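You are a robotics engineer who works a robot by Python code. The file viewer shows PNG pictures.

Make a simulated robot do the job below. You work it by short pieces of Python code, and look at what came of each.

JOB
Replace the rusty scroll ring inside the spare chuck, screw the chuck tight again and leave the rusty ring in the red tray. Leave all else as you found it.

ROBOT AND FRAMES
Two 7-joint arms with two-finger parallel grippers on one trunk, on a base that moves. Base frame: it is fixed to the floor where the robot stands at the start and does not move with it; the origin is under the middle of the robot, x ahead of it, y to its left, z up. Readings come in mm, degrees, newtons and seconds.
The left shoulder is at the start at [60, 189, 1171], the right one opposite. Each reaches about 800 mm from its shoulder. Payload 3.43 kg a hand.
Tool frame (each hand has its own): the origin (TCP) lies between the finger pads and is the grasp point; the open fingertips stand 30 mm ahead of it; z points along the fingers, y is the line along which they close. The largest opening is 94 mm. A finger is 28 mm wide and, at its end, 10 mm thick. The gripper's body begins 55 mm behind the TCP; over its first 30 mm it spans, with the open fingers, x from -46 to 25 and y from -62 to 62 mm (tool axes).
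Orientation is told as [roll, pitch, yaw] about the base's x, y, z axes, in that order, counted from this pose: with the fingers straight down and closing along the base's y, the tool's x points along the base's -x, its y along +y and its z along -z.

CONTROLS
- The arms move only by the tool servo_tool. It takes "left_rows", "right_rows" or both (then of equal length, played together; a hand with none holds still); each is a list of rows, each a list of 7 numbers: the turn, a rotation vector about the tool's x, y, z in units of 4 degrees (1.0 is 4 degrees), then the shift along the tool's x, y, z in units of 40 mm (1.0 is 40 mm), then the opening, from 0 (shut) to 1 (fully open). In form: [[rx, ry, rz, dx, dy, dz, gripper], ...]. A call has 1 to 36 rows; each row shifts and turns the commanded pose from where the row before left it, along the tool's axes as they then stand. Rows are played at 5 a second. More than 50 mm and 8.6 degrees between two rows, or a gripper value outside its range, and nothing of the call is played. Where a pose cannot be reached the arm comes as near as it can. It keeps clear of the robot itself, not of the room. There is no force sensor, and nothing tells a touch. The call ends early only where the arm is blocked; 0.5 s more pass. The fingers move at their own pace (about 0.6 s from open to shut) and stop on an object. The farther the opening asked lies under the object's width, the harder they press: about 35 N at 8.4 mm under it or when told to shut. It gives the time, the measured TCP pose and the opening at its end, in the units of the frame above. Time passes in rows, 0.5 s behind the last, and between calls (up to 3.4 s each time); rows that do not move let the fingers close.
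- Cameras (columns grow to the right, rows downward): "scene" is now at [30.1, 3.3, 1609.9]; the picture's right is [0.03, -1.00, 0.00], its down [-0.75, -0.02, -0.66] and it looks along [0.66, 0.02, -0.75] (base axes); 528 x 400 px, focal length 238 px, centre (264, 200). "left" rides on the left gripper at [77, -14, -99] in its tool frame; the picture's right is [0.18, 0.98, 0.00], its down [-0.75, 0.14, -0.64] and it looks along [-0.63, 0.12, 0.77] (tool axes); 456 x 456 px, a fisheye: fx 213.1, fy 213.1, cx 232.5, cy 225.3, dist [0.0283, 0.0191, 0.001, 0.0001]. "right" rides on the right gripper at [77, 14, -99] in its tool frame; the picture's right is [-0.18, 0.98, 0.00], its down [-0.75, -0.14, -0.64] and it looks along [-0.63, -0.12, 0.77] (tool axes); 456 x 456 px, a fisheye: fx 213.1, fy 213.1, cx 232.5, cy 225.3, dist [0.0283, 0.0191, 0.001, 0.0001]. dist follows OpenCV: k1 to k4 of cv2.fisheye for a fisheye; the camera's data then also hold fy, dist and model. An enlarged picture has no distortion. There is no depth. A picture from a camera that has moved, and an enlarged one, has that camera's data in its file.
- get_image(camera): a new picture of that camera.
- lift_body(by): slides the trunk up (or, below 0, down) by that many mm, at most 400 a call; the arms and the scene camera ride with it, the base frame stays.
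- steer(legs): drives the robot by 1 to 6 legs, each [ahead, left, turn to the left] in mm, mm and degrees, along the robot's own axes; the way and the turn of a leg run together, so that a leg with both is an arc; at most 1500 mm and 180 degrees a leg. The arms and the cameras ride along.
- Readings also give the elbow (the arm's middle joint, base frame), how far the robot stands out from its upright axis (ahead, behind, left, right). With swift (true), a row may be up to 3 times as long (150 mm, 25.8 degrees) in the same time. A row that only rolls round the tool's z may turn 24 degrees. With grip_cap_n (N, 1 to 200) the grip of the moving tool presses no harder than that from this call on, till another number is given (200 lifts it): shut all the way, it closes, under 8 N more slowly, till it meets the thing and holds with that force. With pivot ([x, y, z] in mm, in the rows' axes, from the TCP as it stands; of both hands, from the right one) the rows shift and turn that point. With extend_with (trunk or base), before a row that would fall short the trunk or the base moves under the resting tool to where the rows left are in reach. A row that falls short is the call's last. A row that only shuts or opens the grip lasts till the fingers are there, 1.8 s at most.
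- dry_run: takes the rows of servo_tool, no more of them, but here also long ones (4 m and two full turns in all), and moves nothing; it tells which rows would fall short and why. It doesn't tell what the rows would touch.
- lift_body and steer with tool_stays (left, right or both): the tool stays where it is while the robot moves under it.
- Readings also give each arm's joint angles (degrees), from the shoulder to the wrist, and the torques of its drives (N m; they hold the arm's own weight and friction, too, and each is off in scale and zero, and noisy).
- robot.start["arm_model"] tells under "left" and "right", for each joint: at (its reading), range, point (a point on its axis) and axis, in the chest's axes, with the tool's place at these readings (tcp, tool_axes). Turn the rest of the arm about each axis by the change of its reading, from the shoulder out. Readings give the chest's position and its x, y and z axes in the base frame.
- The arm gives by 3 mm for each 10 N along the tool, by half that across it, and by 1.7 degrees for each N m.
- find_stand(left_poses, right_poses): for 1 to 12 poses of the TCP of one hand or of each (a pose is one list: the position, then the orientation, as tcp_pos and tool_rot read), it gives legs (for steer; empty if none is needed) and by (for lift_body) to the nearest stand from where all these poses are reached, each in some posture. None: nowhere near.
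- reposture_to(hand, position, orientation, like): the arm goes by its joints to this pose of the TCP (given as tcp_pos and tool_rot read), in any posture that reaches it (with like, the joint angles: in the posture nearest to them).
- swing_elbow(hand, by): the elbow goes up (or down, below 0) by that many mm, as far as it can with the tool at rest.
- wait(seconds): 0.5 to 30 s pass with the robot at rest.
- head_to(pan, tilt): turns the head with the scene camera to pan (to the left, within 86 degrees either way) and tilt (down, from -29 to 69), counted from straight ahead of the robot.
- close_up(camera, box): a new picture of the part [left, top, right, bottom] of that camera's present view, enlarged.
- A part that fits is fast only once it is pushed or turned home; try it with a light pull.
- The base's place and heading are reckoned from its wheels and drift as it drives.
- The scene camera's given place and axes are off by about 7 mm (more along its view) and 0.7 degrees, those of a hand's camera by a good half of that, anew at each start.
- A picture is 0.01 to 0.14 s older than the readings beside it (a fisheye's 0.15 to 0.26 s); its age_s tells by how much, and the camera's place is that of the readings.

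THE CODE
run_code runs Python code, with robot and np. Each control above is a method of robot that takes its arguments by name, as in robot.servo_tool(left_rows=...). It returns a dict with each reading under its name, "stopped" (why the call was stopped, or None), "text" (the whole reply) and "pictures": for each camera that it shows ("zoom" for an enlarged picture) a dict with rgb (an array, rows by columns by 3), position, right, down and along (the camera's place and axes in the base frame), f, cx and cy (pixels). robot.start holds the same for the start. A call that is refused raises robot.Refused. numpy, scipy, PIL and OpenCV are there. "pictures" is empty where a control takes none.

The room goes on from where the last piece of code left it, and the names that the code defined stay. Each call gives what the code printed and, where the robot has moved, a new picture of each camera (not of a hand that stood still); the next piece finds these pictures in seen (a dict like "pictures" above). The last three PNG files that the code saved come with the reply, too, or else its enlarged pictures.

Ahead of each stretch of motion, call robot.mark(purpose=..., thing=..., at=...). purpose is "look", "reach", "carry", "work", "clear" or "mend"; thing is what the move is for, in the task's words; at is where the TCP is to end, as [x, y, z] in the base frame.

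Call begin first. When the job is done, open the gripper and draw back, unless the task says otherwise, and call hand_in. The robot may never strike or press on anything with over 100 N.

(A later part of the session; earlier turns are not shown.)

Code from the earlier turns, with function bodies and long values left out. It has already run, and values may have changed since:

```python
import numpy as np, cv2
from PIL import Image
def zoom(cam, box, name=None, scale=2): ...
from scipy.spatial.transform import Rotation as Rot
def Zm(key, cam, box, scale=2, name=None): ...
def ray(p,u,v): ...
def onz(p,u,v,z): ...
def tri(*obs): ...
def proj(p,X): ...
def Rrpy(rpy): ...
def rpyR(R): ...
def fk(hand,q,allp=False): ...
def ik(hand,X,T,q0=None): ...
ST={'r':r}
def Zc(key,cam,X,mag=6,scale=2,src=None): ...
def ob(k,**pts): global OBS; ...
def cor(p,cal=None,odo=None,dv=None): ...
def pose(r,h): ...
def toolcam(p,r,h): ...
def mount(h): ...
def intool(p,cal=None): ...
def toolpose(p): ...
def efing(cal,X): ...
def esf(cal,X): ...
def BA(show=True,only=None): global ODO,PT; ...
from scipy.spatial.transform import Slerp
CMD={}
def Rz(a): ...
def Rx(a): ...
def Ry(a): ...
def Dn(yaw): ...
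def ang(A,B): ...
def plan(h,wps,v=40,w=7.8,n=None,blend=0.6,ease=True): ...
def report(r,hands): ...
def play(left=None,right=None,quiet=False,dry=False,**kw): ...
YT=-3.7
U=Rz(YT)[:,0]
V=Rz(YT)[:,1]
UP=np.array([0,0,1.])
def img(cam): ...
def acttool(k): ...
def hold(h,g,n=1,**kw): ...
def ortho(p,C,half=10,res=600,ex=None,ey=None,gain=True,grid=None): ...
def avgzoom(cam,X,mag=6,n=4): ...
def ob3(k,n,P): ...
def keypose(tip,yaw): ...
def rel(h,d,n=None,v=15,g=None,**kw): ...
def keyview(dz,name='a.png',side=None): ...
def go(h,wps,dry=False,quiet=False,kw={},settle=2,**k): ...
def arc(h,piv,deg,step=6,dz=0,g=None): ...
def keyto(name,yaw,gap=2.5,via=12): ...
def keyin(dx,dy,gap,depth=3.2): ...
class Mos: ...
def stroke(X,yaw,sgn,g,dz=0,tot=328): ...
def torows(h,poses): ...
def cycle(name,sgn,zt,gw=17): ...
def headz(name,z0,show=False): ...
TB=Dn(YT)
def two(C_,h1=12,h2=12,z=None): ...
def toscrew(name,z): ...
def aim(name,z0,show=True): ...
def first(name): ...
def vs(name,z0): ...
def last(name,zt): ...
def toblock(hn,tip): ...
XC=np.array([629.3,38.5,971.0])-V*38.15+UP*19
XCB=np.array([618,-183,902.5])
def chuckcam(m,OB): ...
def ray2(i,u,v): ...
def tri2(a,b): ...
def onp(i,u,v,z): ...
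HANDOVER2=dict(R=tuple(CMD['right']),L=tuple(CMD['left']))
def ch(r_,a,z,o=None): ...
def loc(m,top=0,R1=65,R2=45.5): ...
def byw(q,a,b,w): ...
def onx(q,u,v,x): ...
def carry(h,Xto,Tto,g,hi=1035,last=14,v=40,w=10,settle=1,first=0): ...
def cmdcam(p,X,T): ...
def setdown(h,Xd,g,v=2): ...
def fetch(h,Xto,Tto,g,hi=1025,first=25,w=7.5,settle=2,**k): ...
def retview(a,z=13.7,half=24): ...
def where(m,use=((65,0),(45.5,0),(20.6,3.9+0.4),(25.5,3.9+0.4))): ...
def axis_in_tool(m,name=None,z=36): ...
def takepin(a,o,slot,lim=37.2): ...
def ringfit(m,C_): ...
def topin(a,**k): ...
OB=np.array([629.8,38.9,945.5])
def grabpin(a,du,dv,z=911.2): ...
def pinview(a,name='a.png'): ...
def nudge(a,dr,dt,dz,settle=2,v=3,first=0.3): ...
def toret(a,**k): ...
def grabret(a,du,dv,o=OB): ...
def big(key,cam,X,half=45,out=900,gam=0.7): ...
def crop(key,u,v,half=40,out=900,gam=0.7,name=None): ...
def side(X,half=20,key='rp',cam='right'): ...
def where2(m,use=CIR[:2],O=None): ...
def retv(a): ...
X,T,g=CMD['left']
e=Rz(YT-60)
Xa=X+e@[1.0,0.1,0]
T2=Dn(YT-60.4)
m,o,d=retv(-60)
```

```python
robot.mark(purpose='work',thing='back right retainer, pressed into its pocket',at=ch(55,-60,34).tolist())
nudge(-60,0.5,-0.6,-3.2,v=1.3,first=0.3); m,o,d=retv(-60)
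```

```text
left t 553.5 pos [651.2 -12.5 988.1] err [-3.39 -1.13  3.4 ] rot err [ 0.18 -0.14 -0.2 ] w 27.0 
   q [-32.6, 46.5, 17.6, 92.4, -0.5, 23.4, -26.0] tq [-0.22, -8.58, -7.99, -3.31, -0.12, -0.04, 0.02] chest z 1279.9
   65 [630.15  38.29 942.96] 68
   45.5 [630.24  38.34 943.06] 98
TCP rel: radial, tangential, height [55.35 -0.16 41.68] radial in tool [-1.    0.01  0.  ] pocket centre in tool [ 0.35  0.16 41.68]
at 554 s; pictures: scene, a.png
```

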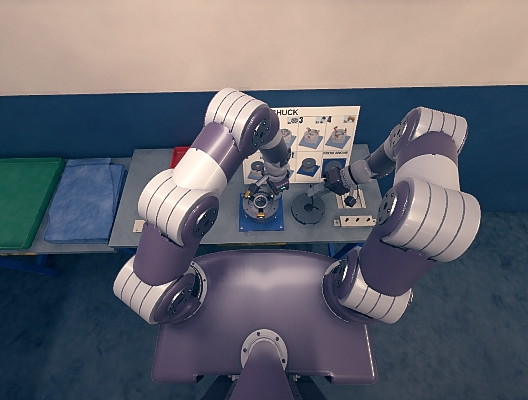

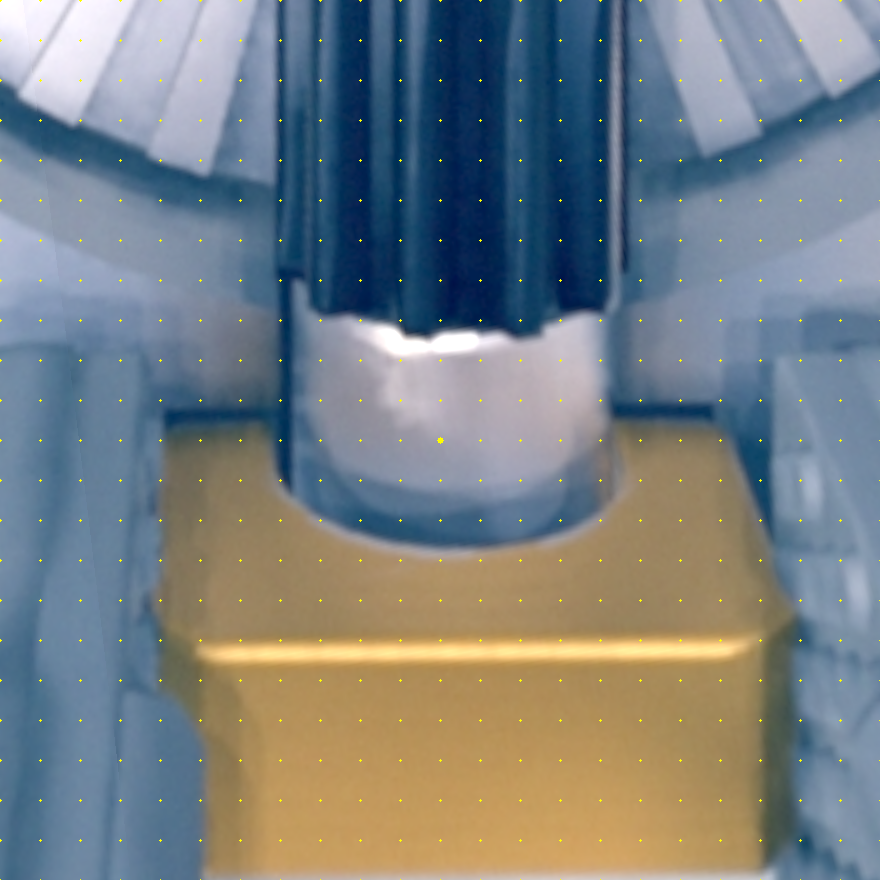

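```python
nudge(-60,-0.6,0.15,0.7,v=0.6,first=1); m,o,d=retv(-60)
```

```text
left t 554.5 pos [652.  -11.7 985.1] err [-2.45 -0.93 -0.3 ] rot err [ 0.13 -0.05 -0.1 ] w 27.0 
   q [-32.4, 46.6, 17.7, 92.4, -0.3, 23.1, -26.3] tq [-0.48, -10.47, -8.8, -2.83, -0.16, 0.1, 0.03] chest z 1280.4
   65 [629.86  37.93 945.99] 65
   45.5 [629.87  37.98 946.11] 99
TCP rel: radial, tangential, height [54.58  0.45 39.33] radial in tool [-1.    0.01  0.  ] pocket centre in tool [-0.42 -0.45 39.33]
at 554 s; pictures: scene, a.png
```

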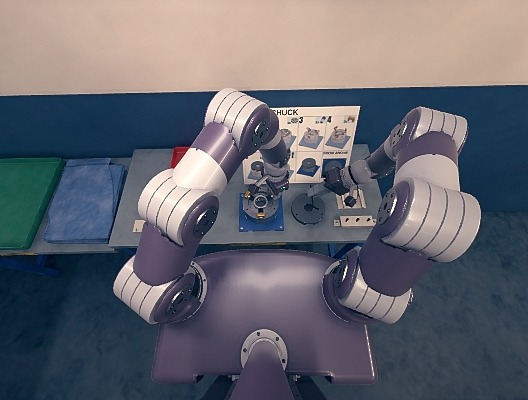

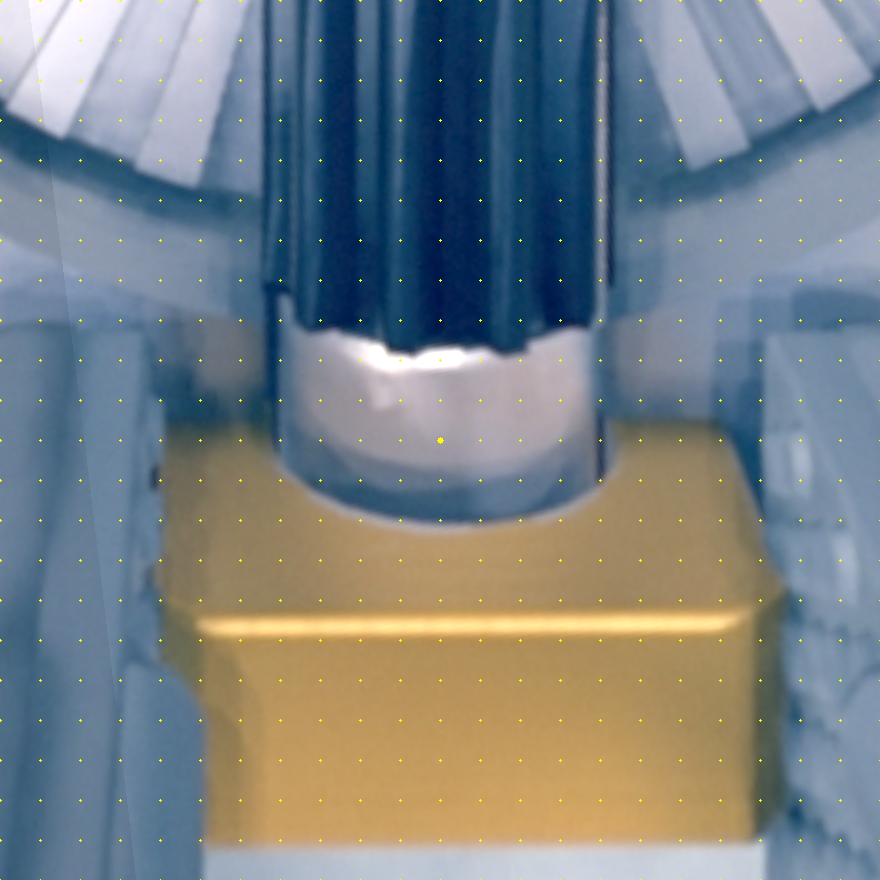

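```python
nudge(-60,0.1,-0.2,-5.5,v=2.2,first=0.5); m,o,d=retv(-60)
```

```text
left t 555.5 pos [651.6 -12.6 981.3] err [-2.72 -1.65  1.4 ] rot err [ 0.13 -0.05 -0.2 ] w 27.0 
   q [-32.5, 47.3, 17.9, 92.0, -0.4, 22.8, -26.2] tq [-0.22, -8.8, -8.2, -2.7, 0.05, 0.16, -0.05] chest z 1280.6
   65 [630.33  38.36 944.07] 72
   45.5 [630.32  38.39 944.19] 100
TCP rel: radial, tangential, height [54.85 -0.34 35.76] radial in tool [-1.    0.01  0.  ] pocket centre in tool [-0.15  0.34 35.76]
at 556 s; pictures: scene, left, a.png
```

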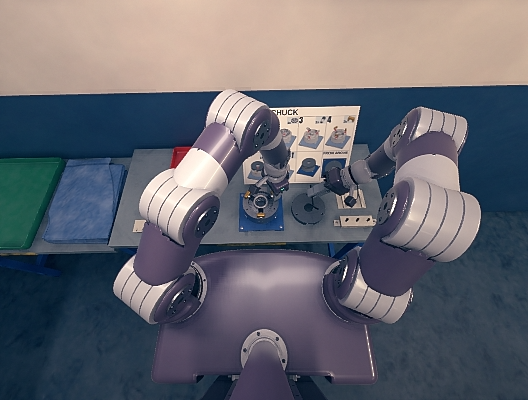

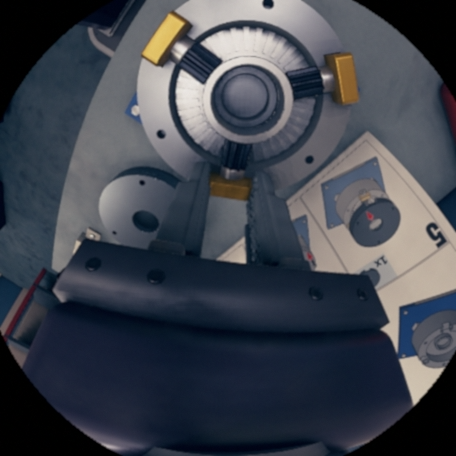

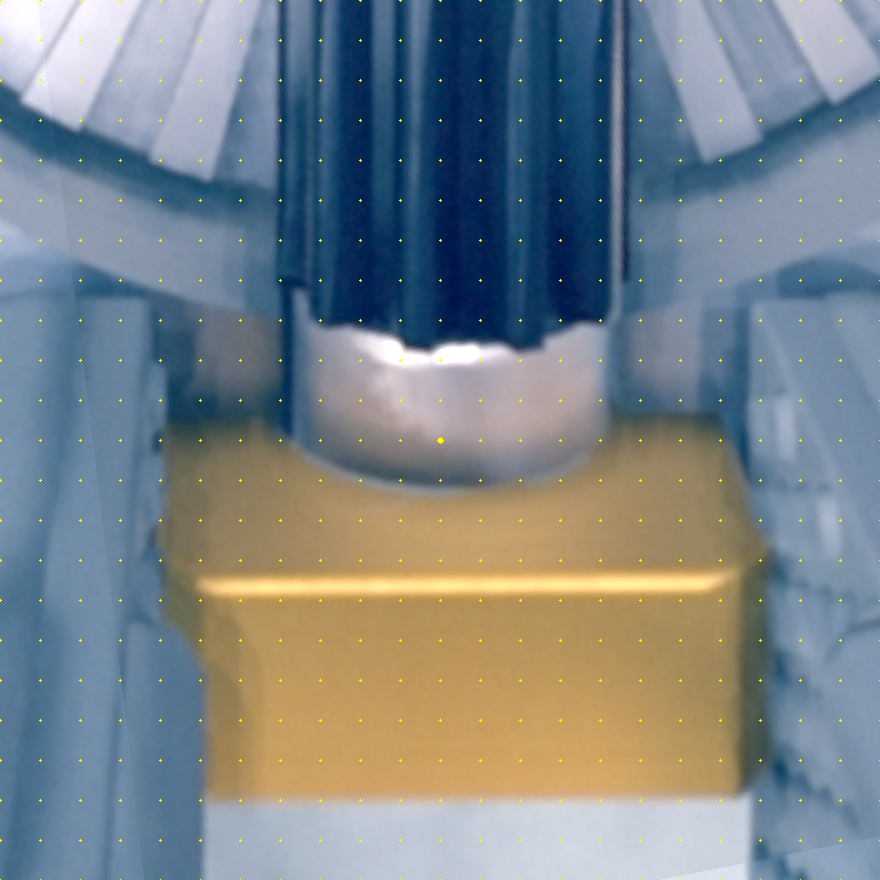

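```python
robot.mark(purpose='clear',thing='back right retainer',at=(CMD['left'][0]+UP*25).tolist())
X,T,_=CMD['left']; play(left=[(X+UP*1.5,T,37)]*2,quiet=True,grip_cap_n=200)
m=Mos('left'); o=where2(m); Image.fromarray(m.ortho(o+UP*13.7,72,1008,grid=5)).save('c.png')
XRh,TRh_,_=HANDOVER2['R']; XLh,TLh_,_=HANDOVER2['L']
X,T,_=CMD['left']; pre=XLh-TLh_[:,2]*45
sl=Slerp([0,1],Rot.from_matrix([T,TLh_]))
pl=plan('left',[(X+UP*22,T,37,12),(X+UP*70+V*25,sl(0.3).as_matrix(),30),(pre,TLh_,22)],v=30,w=7.5)
pr=[tuple(CMD['right'])]*5+plan('right',[(XRh-TRh_[:,2]*40+UP*(-20),TRh_,0),(XRh,TRh_,0,15)],v=28)
N=max(len(pl),len(pr)); pl+=[pl[-1]]*(N+2-len(pl)); pr+=[pr[-1]]*(N+2-len(pr))
for a_,b_ in zip(pl,pr): print(a_[0],b_[0],round(np.linalg.norm(a_[0]+a_[1][:,2]*30-(b_[0]+b_[1]@[45,0,21])),1))
play(left=pl,right=pr,dry=True)
```

```text
65 [630.43  39.33 945.63] 68
   45.5 [630.42  39.38 945.76] 93
[654.32 -10.94 985.15] [ 620. -150. 1018.] 152.2
[654.34 -10.6  995.62] [ 620. -150. 1018.] 149.4
[ 654.54   -7.57 1008.37] [ 620. -150. 1018.] 148.4
[ 654.98   -0.71 1023.03] [ 620. -150. 1018.] 150.7
[ 655.29    7.15 1038.03] [ 620. -150. 1018.] 155.1
[ 653.44   15.26 1051.42] [ 620.91 -142.76 1022.27] 153.0
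[ 647.54   23.74 1061.74] [ 623.4  -122.86 1034.02] 136.8
[ 640.27   32.34 1071.  ] [ 626.11 -101.14 1046.83] 118.3
[ 632.91   40.95 1080.21] [ 628.83  -79.43 1059.65] 100.0
[ 625.55   49.57 1089.42] [ 631.55  -57.72 1072.46] 81.9
[ 618.2    58.18 1098.62] [ 634.24  -36.13 1085.04] 64.3
[ 610.84   66.79 1107.83] [ 636.56  -16.26 1094.32] 49.1
[ 604.09   74.69 1116.27] [ 637.93   -0.79 1095.19] 40.6
[ 601.64   77.56 1119.34] [ 638.75   11.35 1092.1 ] 34.8
[ 601.64   77.56 1119.34] [ 639.03   15.69 1090.84] 32.3
[ 601.64   77.56 1119.34] [ 639.03   15.69 1090.84] 32.3
[ 601.64   77.56 1119.34] [ 639.03   15.69 1090.84] 32.3
dry 17 every row is in reach
at 556 s; pictures: scene, left, c.png
```

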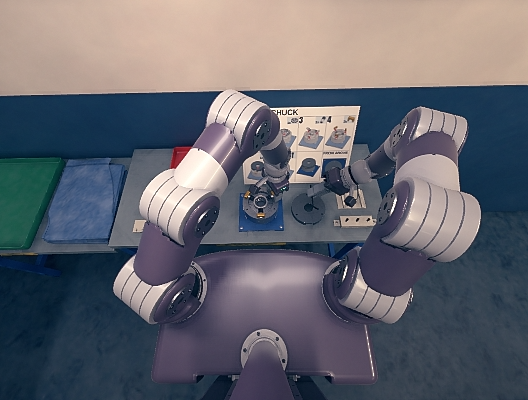

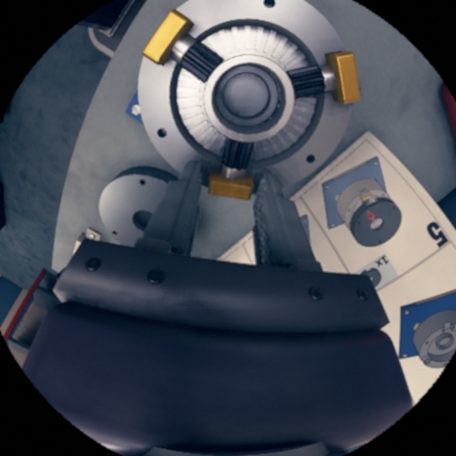

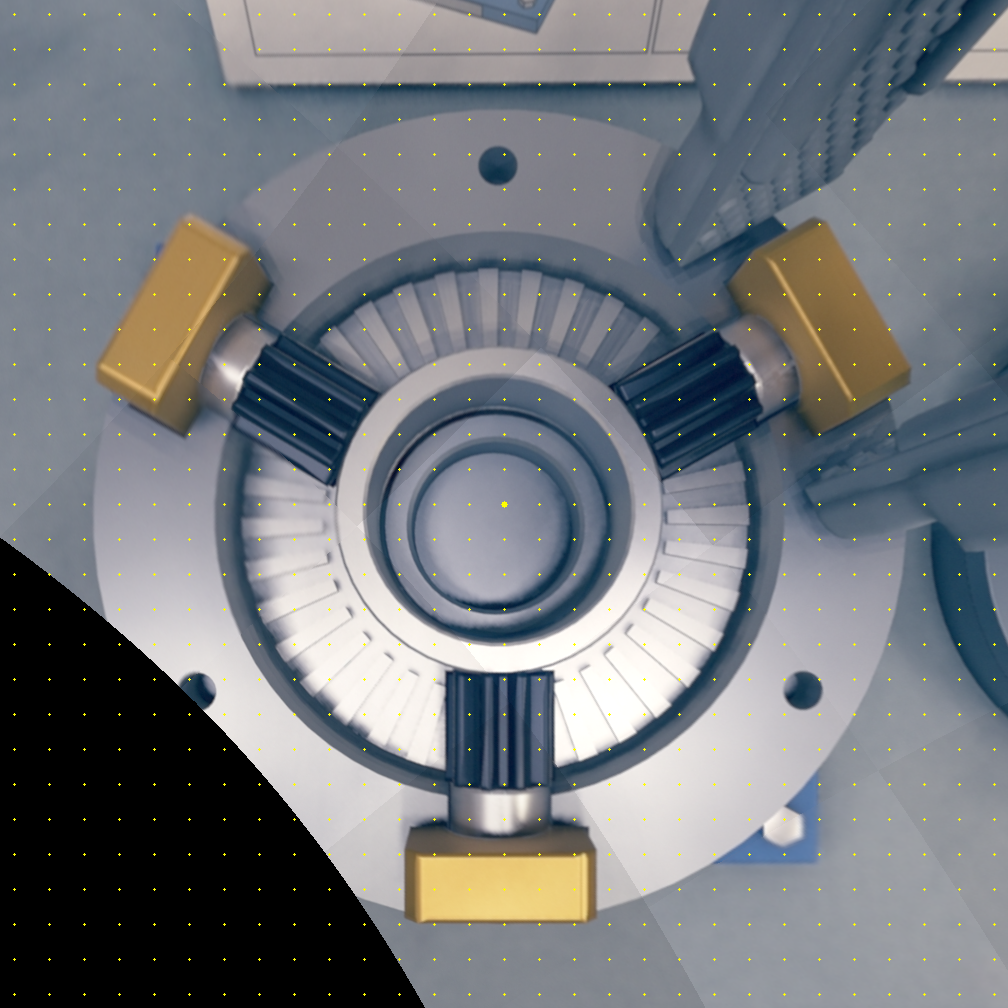

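```python
robot.mark(purpose='reach',thing='hex key, from the right hand',at=XLh.tolist())
pr=[tuple(CMD['right'])]*1+pr; pl+=[pl[-1]]
r=play(left=pl,right=pr)
m=Mos('left')
# view along the closing plane: plane y=0 of the left tool cannot be seen squarely, so look at the plane of the key's long arm
Image.fromarray(m.ortho([0,0,17+45],45,900,ex=[1,0,0],ey=[0,-1,0],base=False,grid=5)).save('a.png')
m2=Mos('right'); Image.fromarray(m2.ortho([25,0,21],45,900,ex=[1,0,0],ey=[0,-1,0],base=False,grid=5)).save('b.png')
```

```text
left t 560.6 pos [ 600.1   76.  1119.3] err [-1.54 -1.56 -0.04] rot err [-0.09  0.11  0.1 ] w 22.4 
   q [1.3, 13.5, 33.7, 117.2, 75.2, 47.0, -68.5] tq [-0.27, -6.67, -7.82, -2.21, 0.2, 0.86, -0.04] chest z 1278.7
right t 560.6 pos [ 639.4   14.7 1088.7] err [ 0.37 -0.99 -2.14] rot err [-0.09  0.11 -0.2 ] w 4.6 
   q [-6.1, 10.5, 57.5, 86.3, 70.2, 48.4, -54.7] tq [0.0, -10.18, -8.32, -3.07, 0.33, 0.76, 0.01] chest z 1278.7
at 561 s; pictures: scene, right, left, a.png, b.png
```

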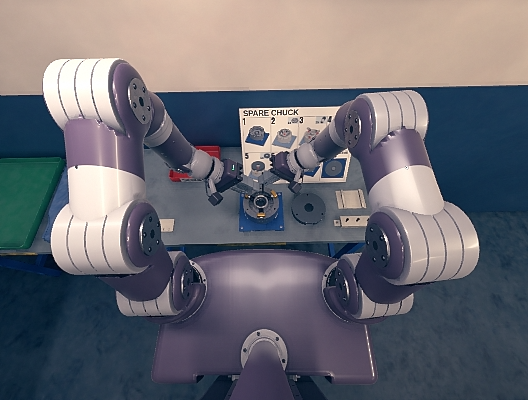

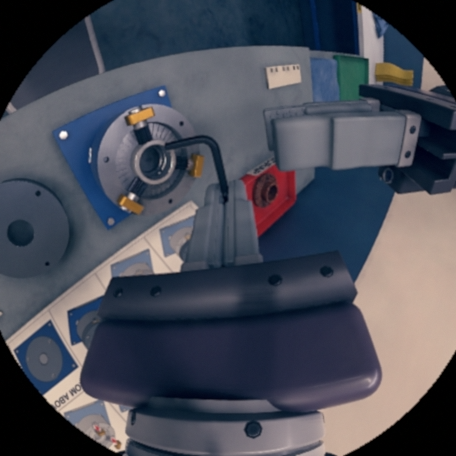

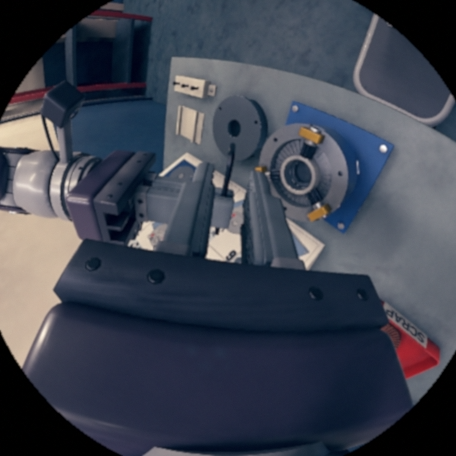

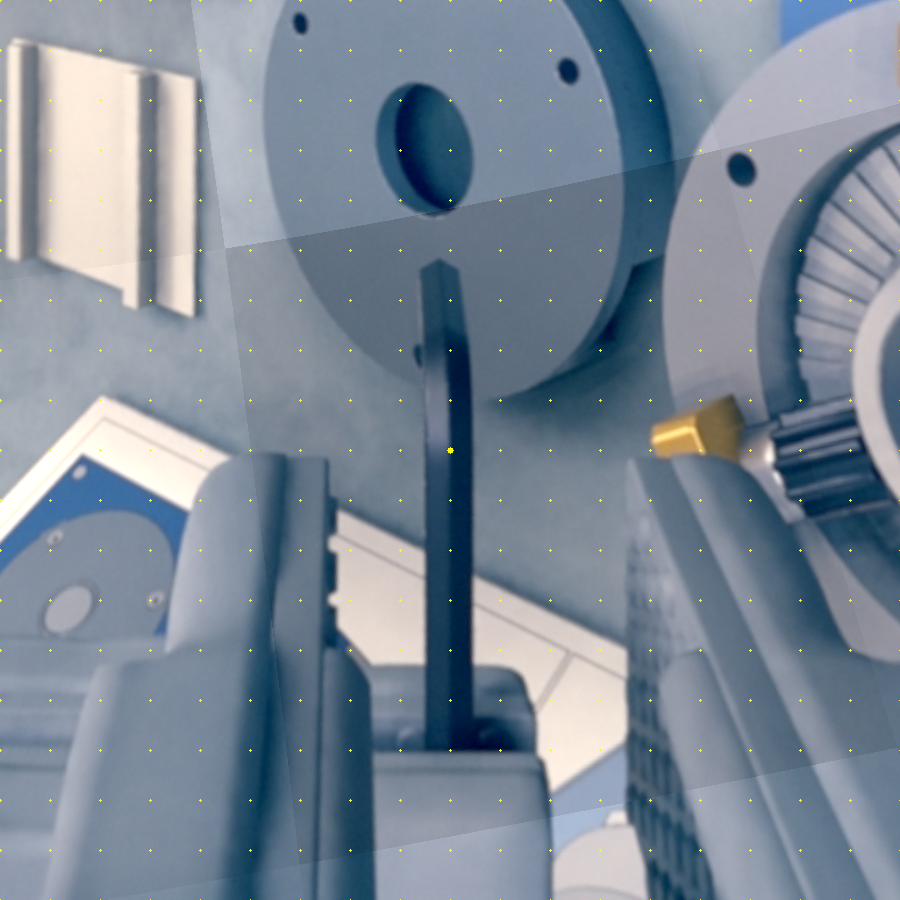

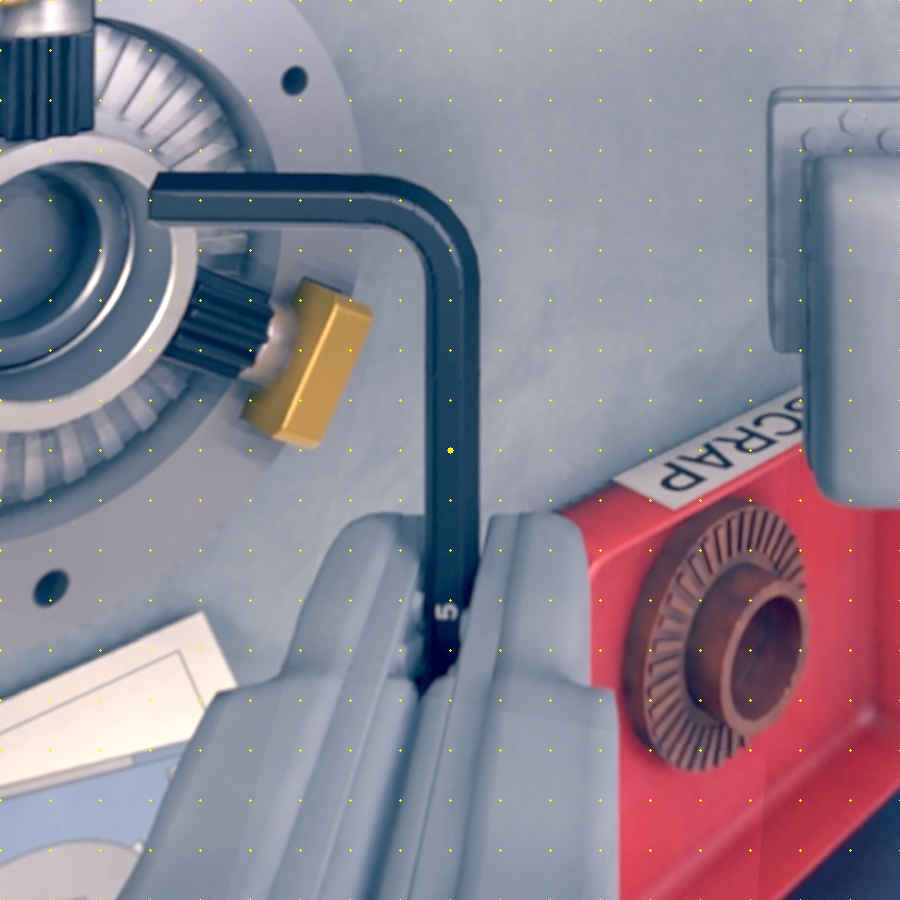

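```python
p=plan('left',[(XLh-TLh_[:,2]*6,TLh_,22,14),(XLh,TLh_,22,6)],blend=0,ease=False)
r=play(left=p+[p[-1],(XLh,TLh_,0)],grip_cap_n=200)
m=Mos('left'); Image.fromarray(m.ortho([5,0,47],20,800,ex=[1,0,0],ey=[0,-1,0],base=False,grid=2)).save('a.png')
m2=Mos('right'); Image.fromarray(m2.ortho([35,0,21],45,900,ex=[1,0,0],ey=[0,-1,0],base=False,grid=5)).save('b.png')
```

```text
left t 562.3 pos [ 596.4   44.8 1088.9] err [-3.19 -1.    1.38] rot err [ 0.11  0.09 -0.  ] w 4.3 
   q [-5.1, 17.4, 38.5, 112.7, 85.0, 44.8, -73.9] tq [-0.04, -7.06, -8.12, -1.64, 0.08, 0.95, 0.08] chest z 1278.7
at 562 s; pictures: scene, left, a.png, b.png
```

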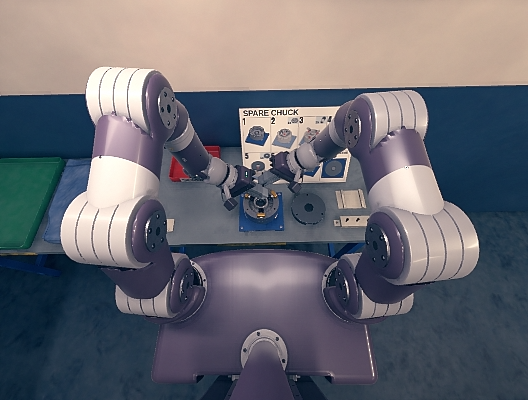

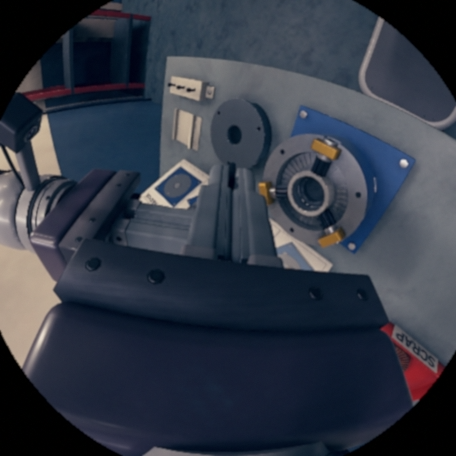

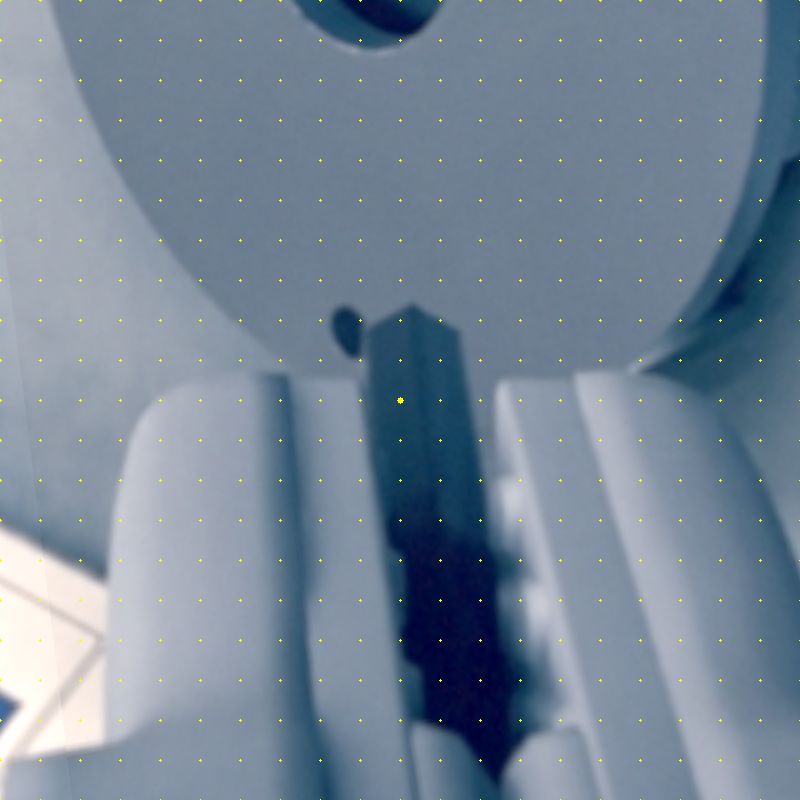

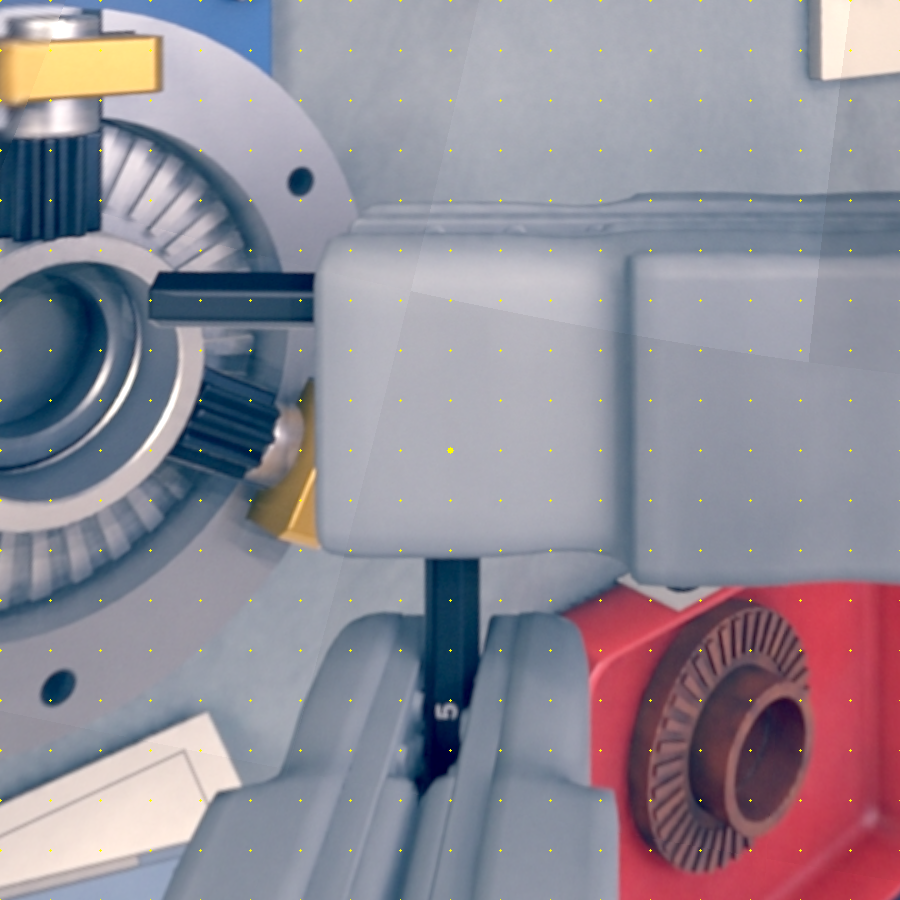

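```python
HANDOVER3={'R':tuple(CMD['right']),'L':tuple(CMD['left'])}
robot.mark(purpose='reach',thing='cover, on the bench',at=XCB.tolist())
X,T,_=CMD['right']; r=play(right=[(X,T,22)],quiet=True)
sl=Slerp([0,1],Rot.from_matrix([T,TB]))
pr=plan('right',[(X-T[:,2]*42,T,24,14),(np.array([628,-110,1085.]),sl(0.45).as_matrix(),50),(XCB+UP*70,TB,66),(XCB+UP*30,TB,66,25),(XCB+UP*19,TB,66,8)],v=36,w=7.5); pr+=[pr[-1]]*2
WL2=np.array([640,225,1045.])
pl=[tuple(CMD['left'])]*5+plan('left',[(WL2,TLh_,0)],v=30)
assert play(left=pl,right=pr,dry=True)
r=play(left=pl,right=pr)
m=Mos('right'); C0=XCB*[1,1,0]+V*38.15+UP*883.5
for R_ in (64.9,18.1):
    c,Ra,sd,n=m.circle(C0,R_,3.5,angs=np.arange(0,360,3)); cam=m.cam0(); print(R_,c,Ra,cam+(c-cam)*R_/Ra,n)
Image.fromarray(m.ortho(C0,72,1008,grid=5)).save('a.png')
```

```text
dry 17 every row is in reach
left t 566.4 pos [ 637.9  223.8 1045.2] err [-2.1 -1.2  0.2] rot err [ 0.11  0.19 -0.  ] w 4.3 
   q [26.9, 32.9, 33.6, 99.2, 53.6, 52.4, -73.5] tq [-0.09, -8.05, -7.95, -2.01, 0.12, 0.97, -0.05] chest z 1280.0
right t 566.4 pos [ 616.8 -183.2  919.6] err [-1.2 -0.2 -1.9] rot err [-0.01 -0.1   0.1 ] w 65.6 
   q [3.4, 36.0, 48.9, 86.8, 0.6, 8.1, -5.4] tq [-0.22, -12.33, -6.51, -1.15, -0.03, -0.06, -0.01] chest z 1280.0
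64.9 [ 620.99 -145.94  883.5 ] 64.25609826478471 [ 621.84 -145.8   882.08] 91
18.1 [ 621.08 -145.76  883.5 ] 17.92187970937529 [ 621.92 -145.62  882.1 ] 86
at 566 s; pictures: scene, right, left, a.png
```

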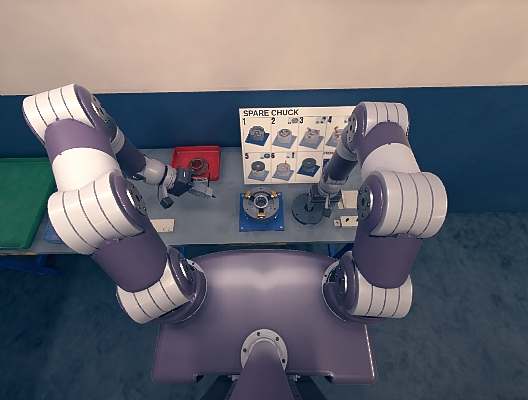

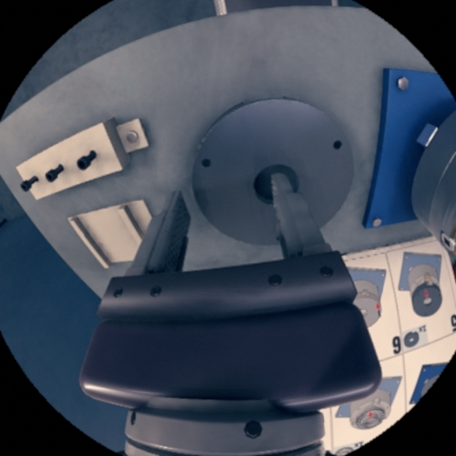

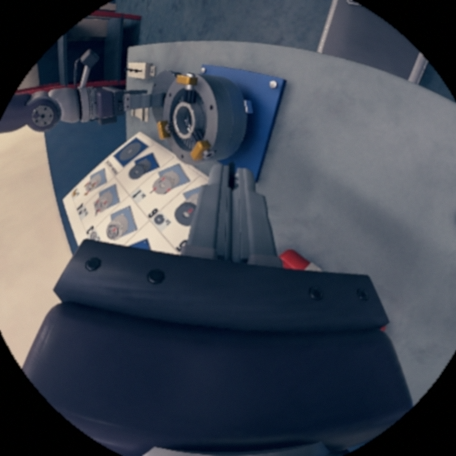

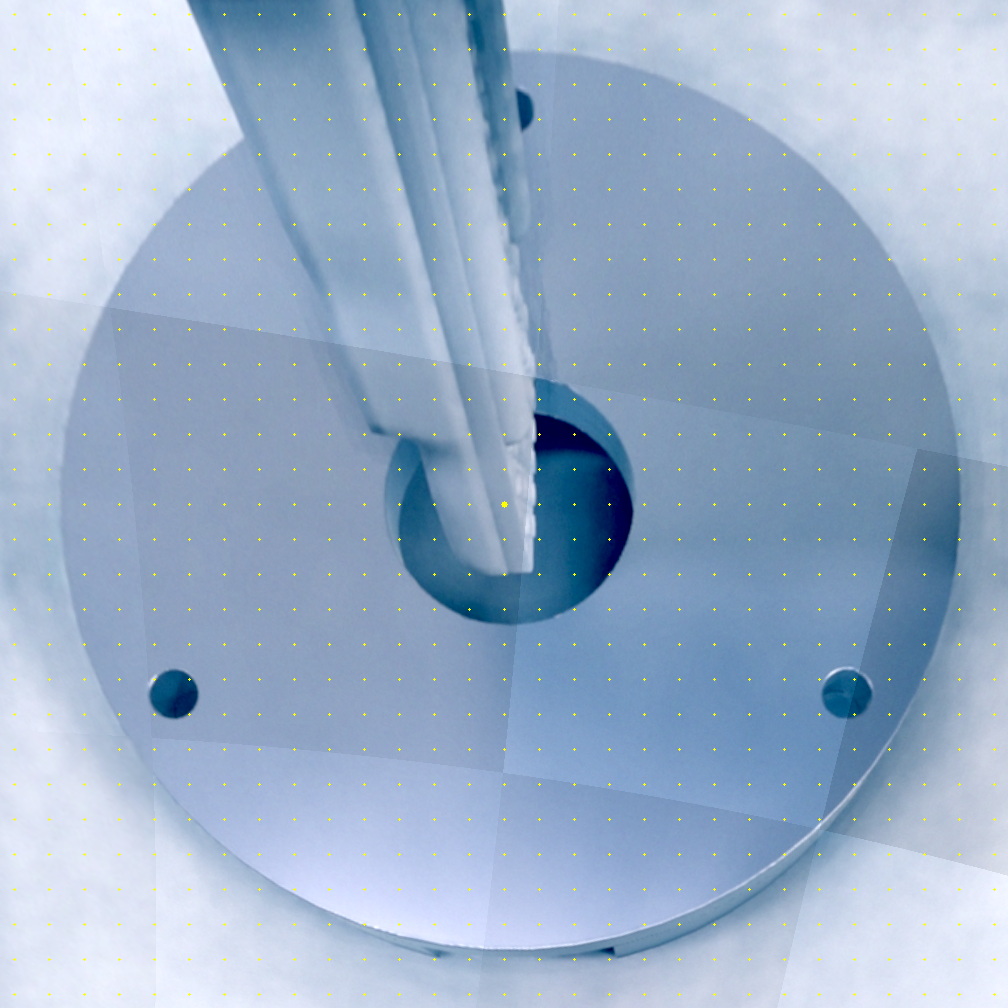

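```python
Xg=np.array([621.9,-145.7,0])-V*38.15+UP*902.0
p=plan('right',[(Xg+UP*12,TB,66,6),(Xg,TB,66,6)],blend=0,ease=False)
r=play(right=p+[p[-1],(Xg,TB,0)],grip_cap_n=200); assert 50<r['right_gripper_width']<55
def coverfit(m,C0):
    out=[]
    for R_ in (64.9,18.1):
        c,Ra,sd,n=m.circle(C0,R_,3,angs=np.arange(0,360,3)); cam=m.cam0(); o=cam+(c-cam)*R_/Ra; print('  cover',R_,o,'in tool',m.T.T@(o-m.X),n); out.append(o)
    return out
m=Mos('right'); coverfit(m,Xg+V*38.15-UP*20)
Xh=XC*[1,1,0]+UP*1013
robot.mark(purpose='carry',thing='cover, onto the chuck',at=XC.tolist())
p=plan('right',[(Xg+UP*14,TB,0,6),(Xg+UP*85+V*10,TB,0),(Xg*[1,1,0]+UP*1024+V*35,TB,0),(Xh+UP*13-V*20,TB,0),(Xh,TB,0,7)],v=22,blend=0.6); p+=[p[-1]]*3
assert play(right=p,dry=True)
r=play(right=p)
m=Mos('right'); cs=coverfit(m,Xh+V*38.15-UP*20)
Image.fromarray(m.ortho(cs[0],80,1120,grid=5)).save('a.png')
side(ch(30,90,20),half=45,key='lp',cam='left')
```

```text
right t 572.7 pos [ 618.  -185.7  900.9] err [-1.44 -1.93 -1.1 ] rot err [0.11 0.19 0.1 ] w 52.2 
   q [3.5, 39.9, 48.9, 83.8, 0.0, 7.4, -5.0] tq [0.44, -11.37, -6.54, -2.17, -0.17, -0.53, 0.37] chest z 1280.0
  cover 64.9 [ 622.65 -145.91  881.37] in tool [-0.76 37.98 20.63] 91
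  cover 18.1 [ 622.55 -145.81  881.26] in tool [-0.65 38.09 20.74] 71
dry 22 every row is in reach
right t 577.8 pos [ 626.1   -0.3 1008.6] err [-0.74 -0.73 -4.4 ] rot err [-0.79  0.15  0.1 ] w 52.2 
   q [-27.5, 25.8, 41.5, 91.0, -1.8, 22.0, 27.7] tq [0.25, -16.61, -11.29, -4.19, 0.16, -0.14, -0.07] chest z 1279.7
  cover 64.9 [629.89  38.41 992.63] in tool [-0.59 38.1  20.37] 96
  cover 18.1 [629.77  38.26 992.67] in tool [-0.48 37.94 20.33] 76
at 583 s; pictures: scene, right, a.png, lp.png
```

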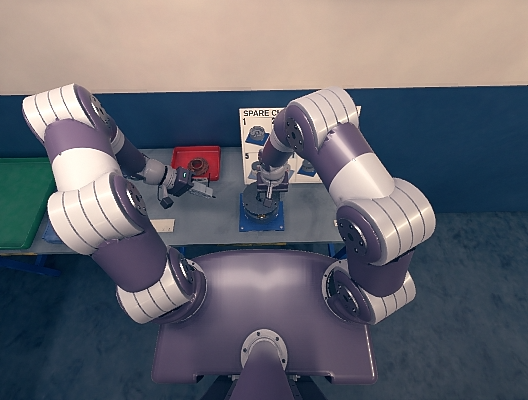

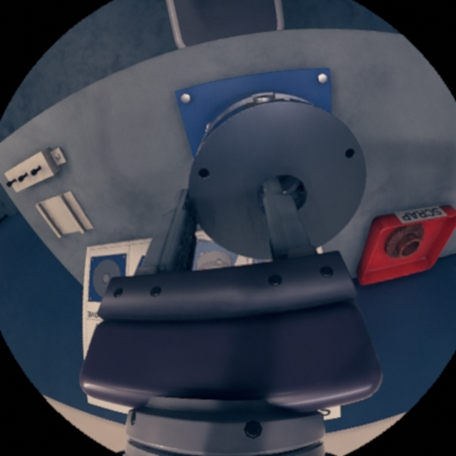

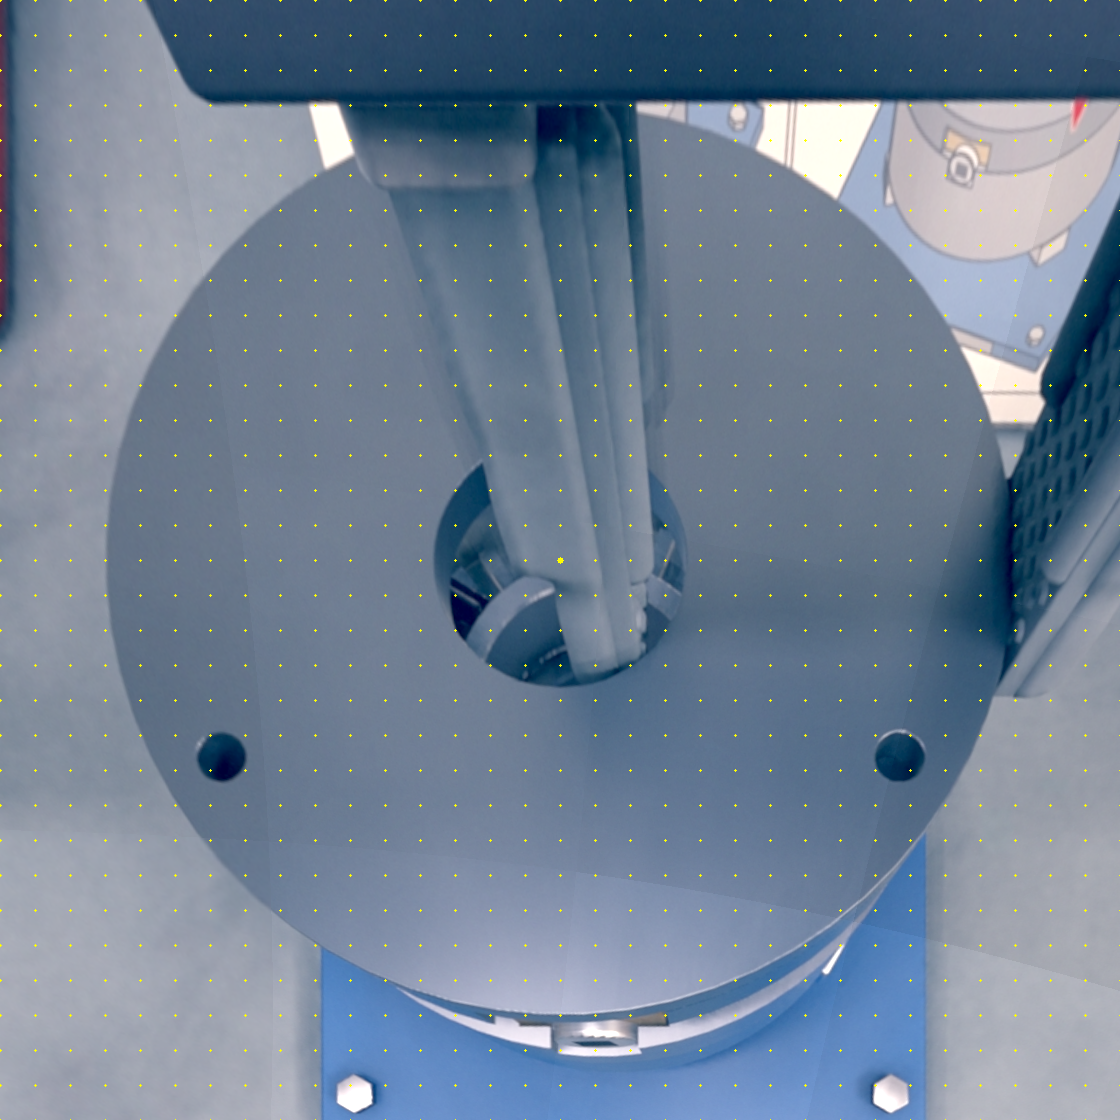

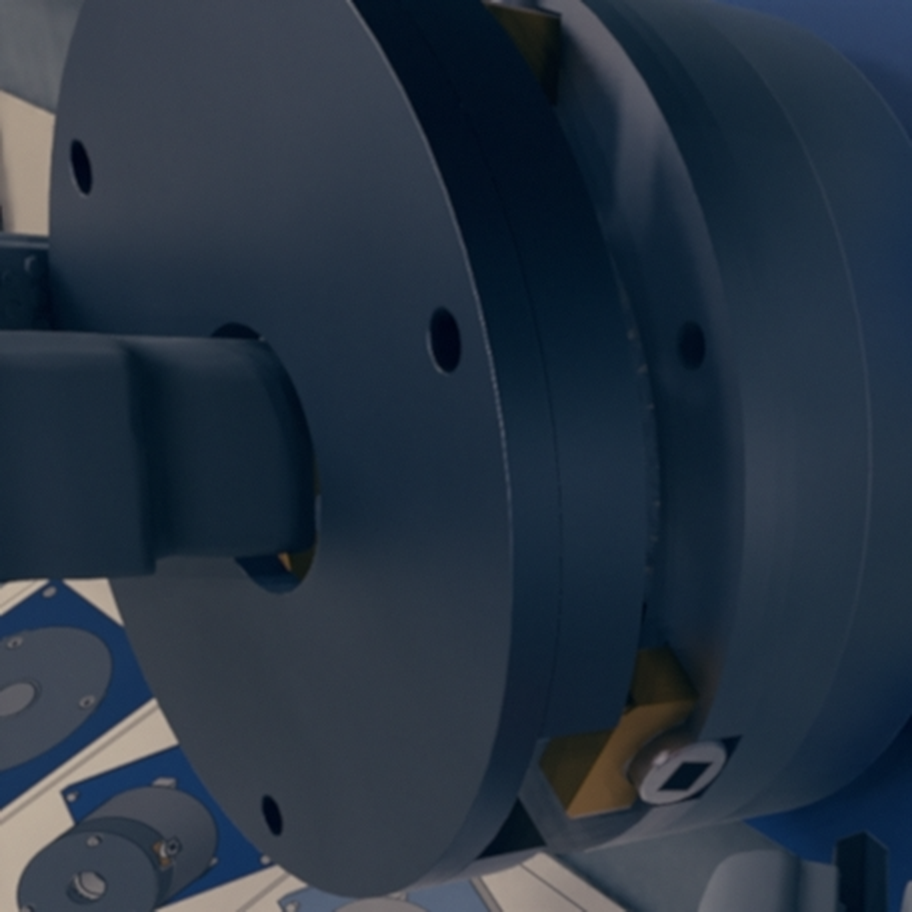

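```python
def coveroff(gap=None):
    r=ST['r']; Xa,Ta=pose(r,'right'); m=Mos('right'); m.X=Xa.copy(); m.T=Ta.copy()
    cc=Xa+Ta@[-0.55,38.05,20.35]; cb=Xa+Ta@[-0.55,38.05,42.35]; print('cover top',cc,'bottom',cb,'tilt',np.degrees(Rot.from_matrix(Ta@TB.T).as_rotvec()))
    zb=946.3 if gap is None else cb[2]-gap
    C_=np.array([cb[0],cb[1],zb])-U*60
    a=m.ortho(C_,22,880,grid=1,circles=()); 
    for t in np.radians(np.arange(-25,26,1.0)):
        cv2.circle(a,(int(round(440+65*np.sin(t)*20)),int(round(440+(65*np.cos(t)-60)*20))),2,(255,0,0),-1)
    for s_ in (-8.4,8.4,-14.25,14.25): cv2.line(a,(int(440+s_*20),400),(int(440+s_*20),430),(255,0,0),1)
    b=m.ortho(cb-U*60,22,880,grid=1)
    Image.fromarray(np.vstack([a[300:700],b[400:700]])).save('a.png'); return m,cc,cb
m,cc,cb=coveroff()
ml=Mos('left',mag=6)
c,Ra,sd,n=ml.circle(OB,65,3,angs=np.arange(60,150,2)); print('body',c,Ra,sd,n)
c,Ra,sd,n=ml.circle(OB+UP*41,65,3,angs=np.arange(0,360,2)); print('cover',c,Ra,sd,n)
Image.fromarray(ml.ortho(OB,80,960,grid=5,circles=(65,56))).save('b.png')
```

```text
cover top [628.98  37.36 987.72] bottom [628.93  37.05 965.72] tilt [-0.79  0.15  0.1 ]
body [631.23  35.29 945.5 ] 65.6966025008989 0.06617582415954006 42
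cover [631.17  37.61 986.5 ] 64.19990302146311 0.06518177186422973 75
at 590 s; pictures: a.png, b.png
```

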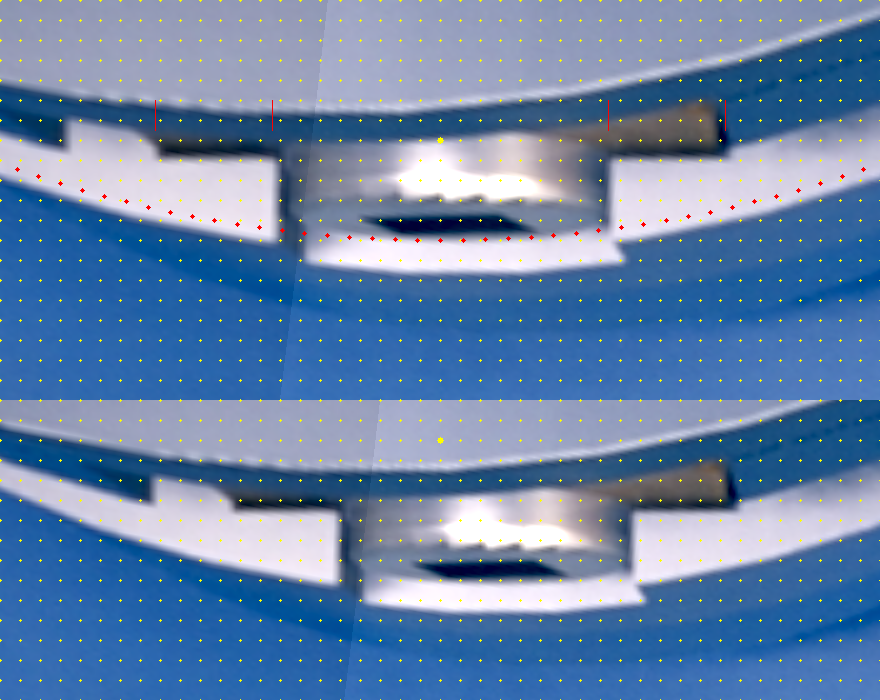

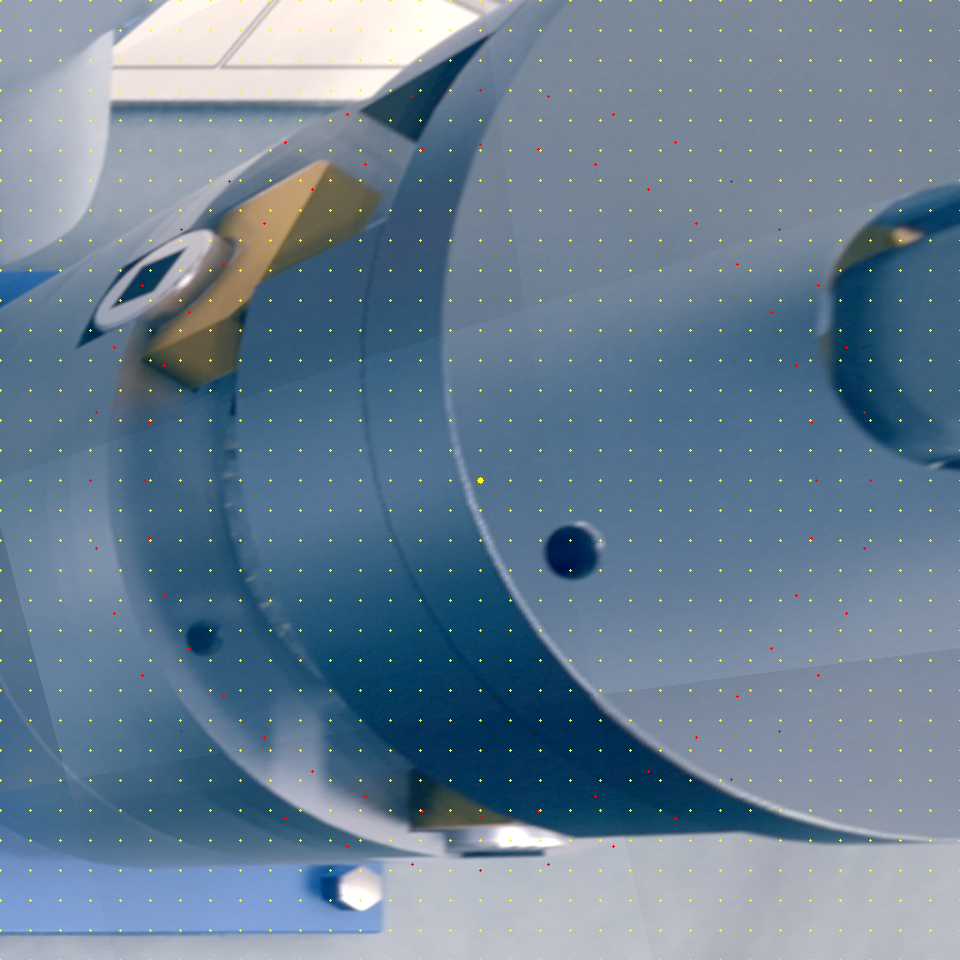

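```python
X,T,g=CMD['right']; piv=np.array([-0.55,38.05,42.35]); c0=X+T@piv
T2=Rx(0.7)@Ry(-0.1)@T; c1=c0-U*0.5
go('right',[(c1-UP*3-T2@piv,T2,0,2.5),(c1-UP*10.5-T2@piv,T2,0,3)],blend=0,ease=False)
m,cc,cb=coveroff(); side(ch(55,90,10),half=35,key='lp',cam='left')
```

```text
right t 593.9 pos [626.    1.4 997. ] err [-0.27  1.45 -5.03] rot err [-0.89  0.21  0.1 ] w 52.2 
   q [-27.3, 27.3, 42.2, 90.4, -0.2, 20.2, 25.9] tq [-0.16, -16.24, -11.05, -4.09, 0.12, -0.28, -0.01] chest z 1279.7
cover top [628.9   39.27 976.52] bottom [628.85  39.2  954.52] tilt [-0.19  0.11  0.1 ]
at 598 s; pictures: scene, right, a.png, lp.png
```

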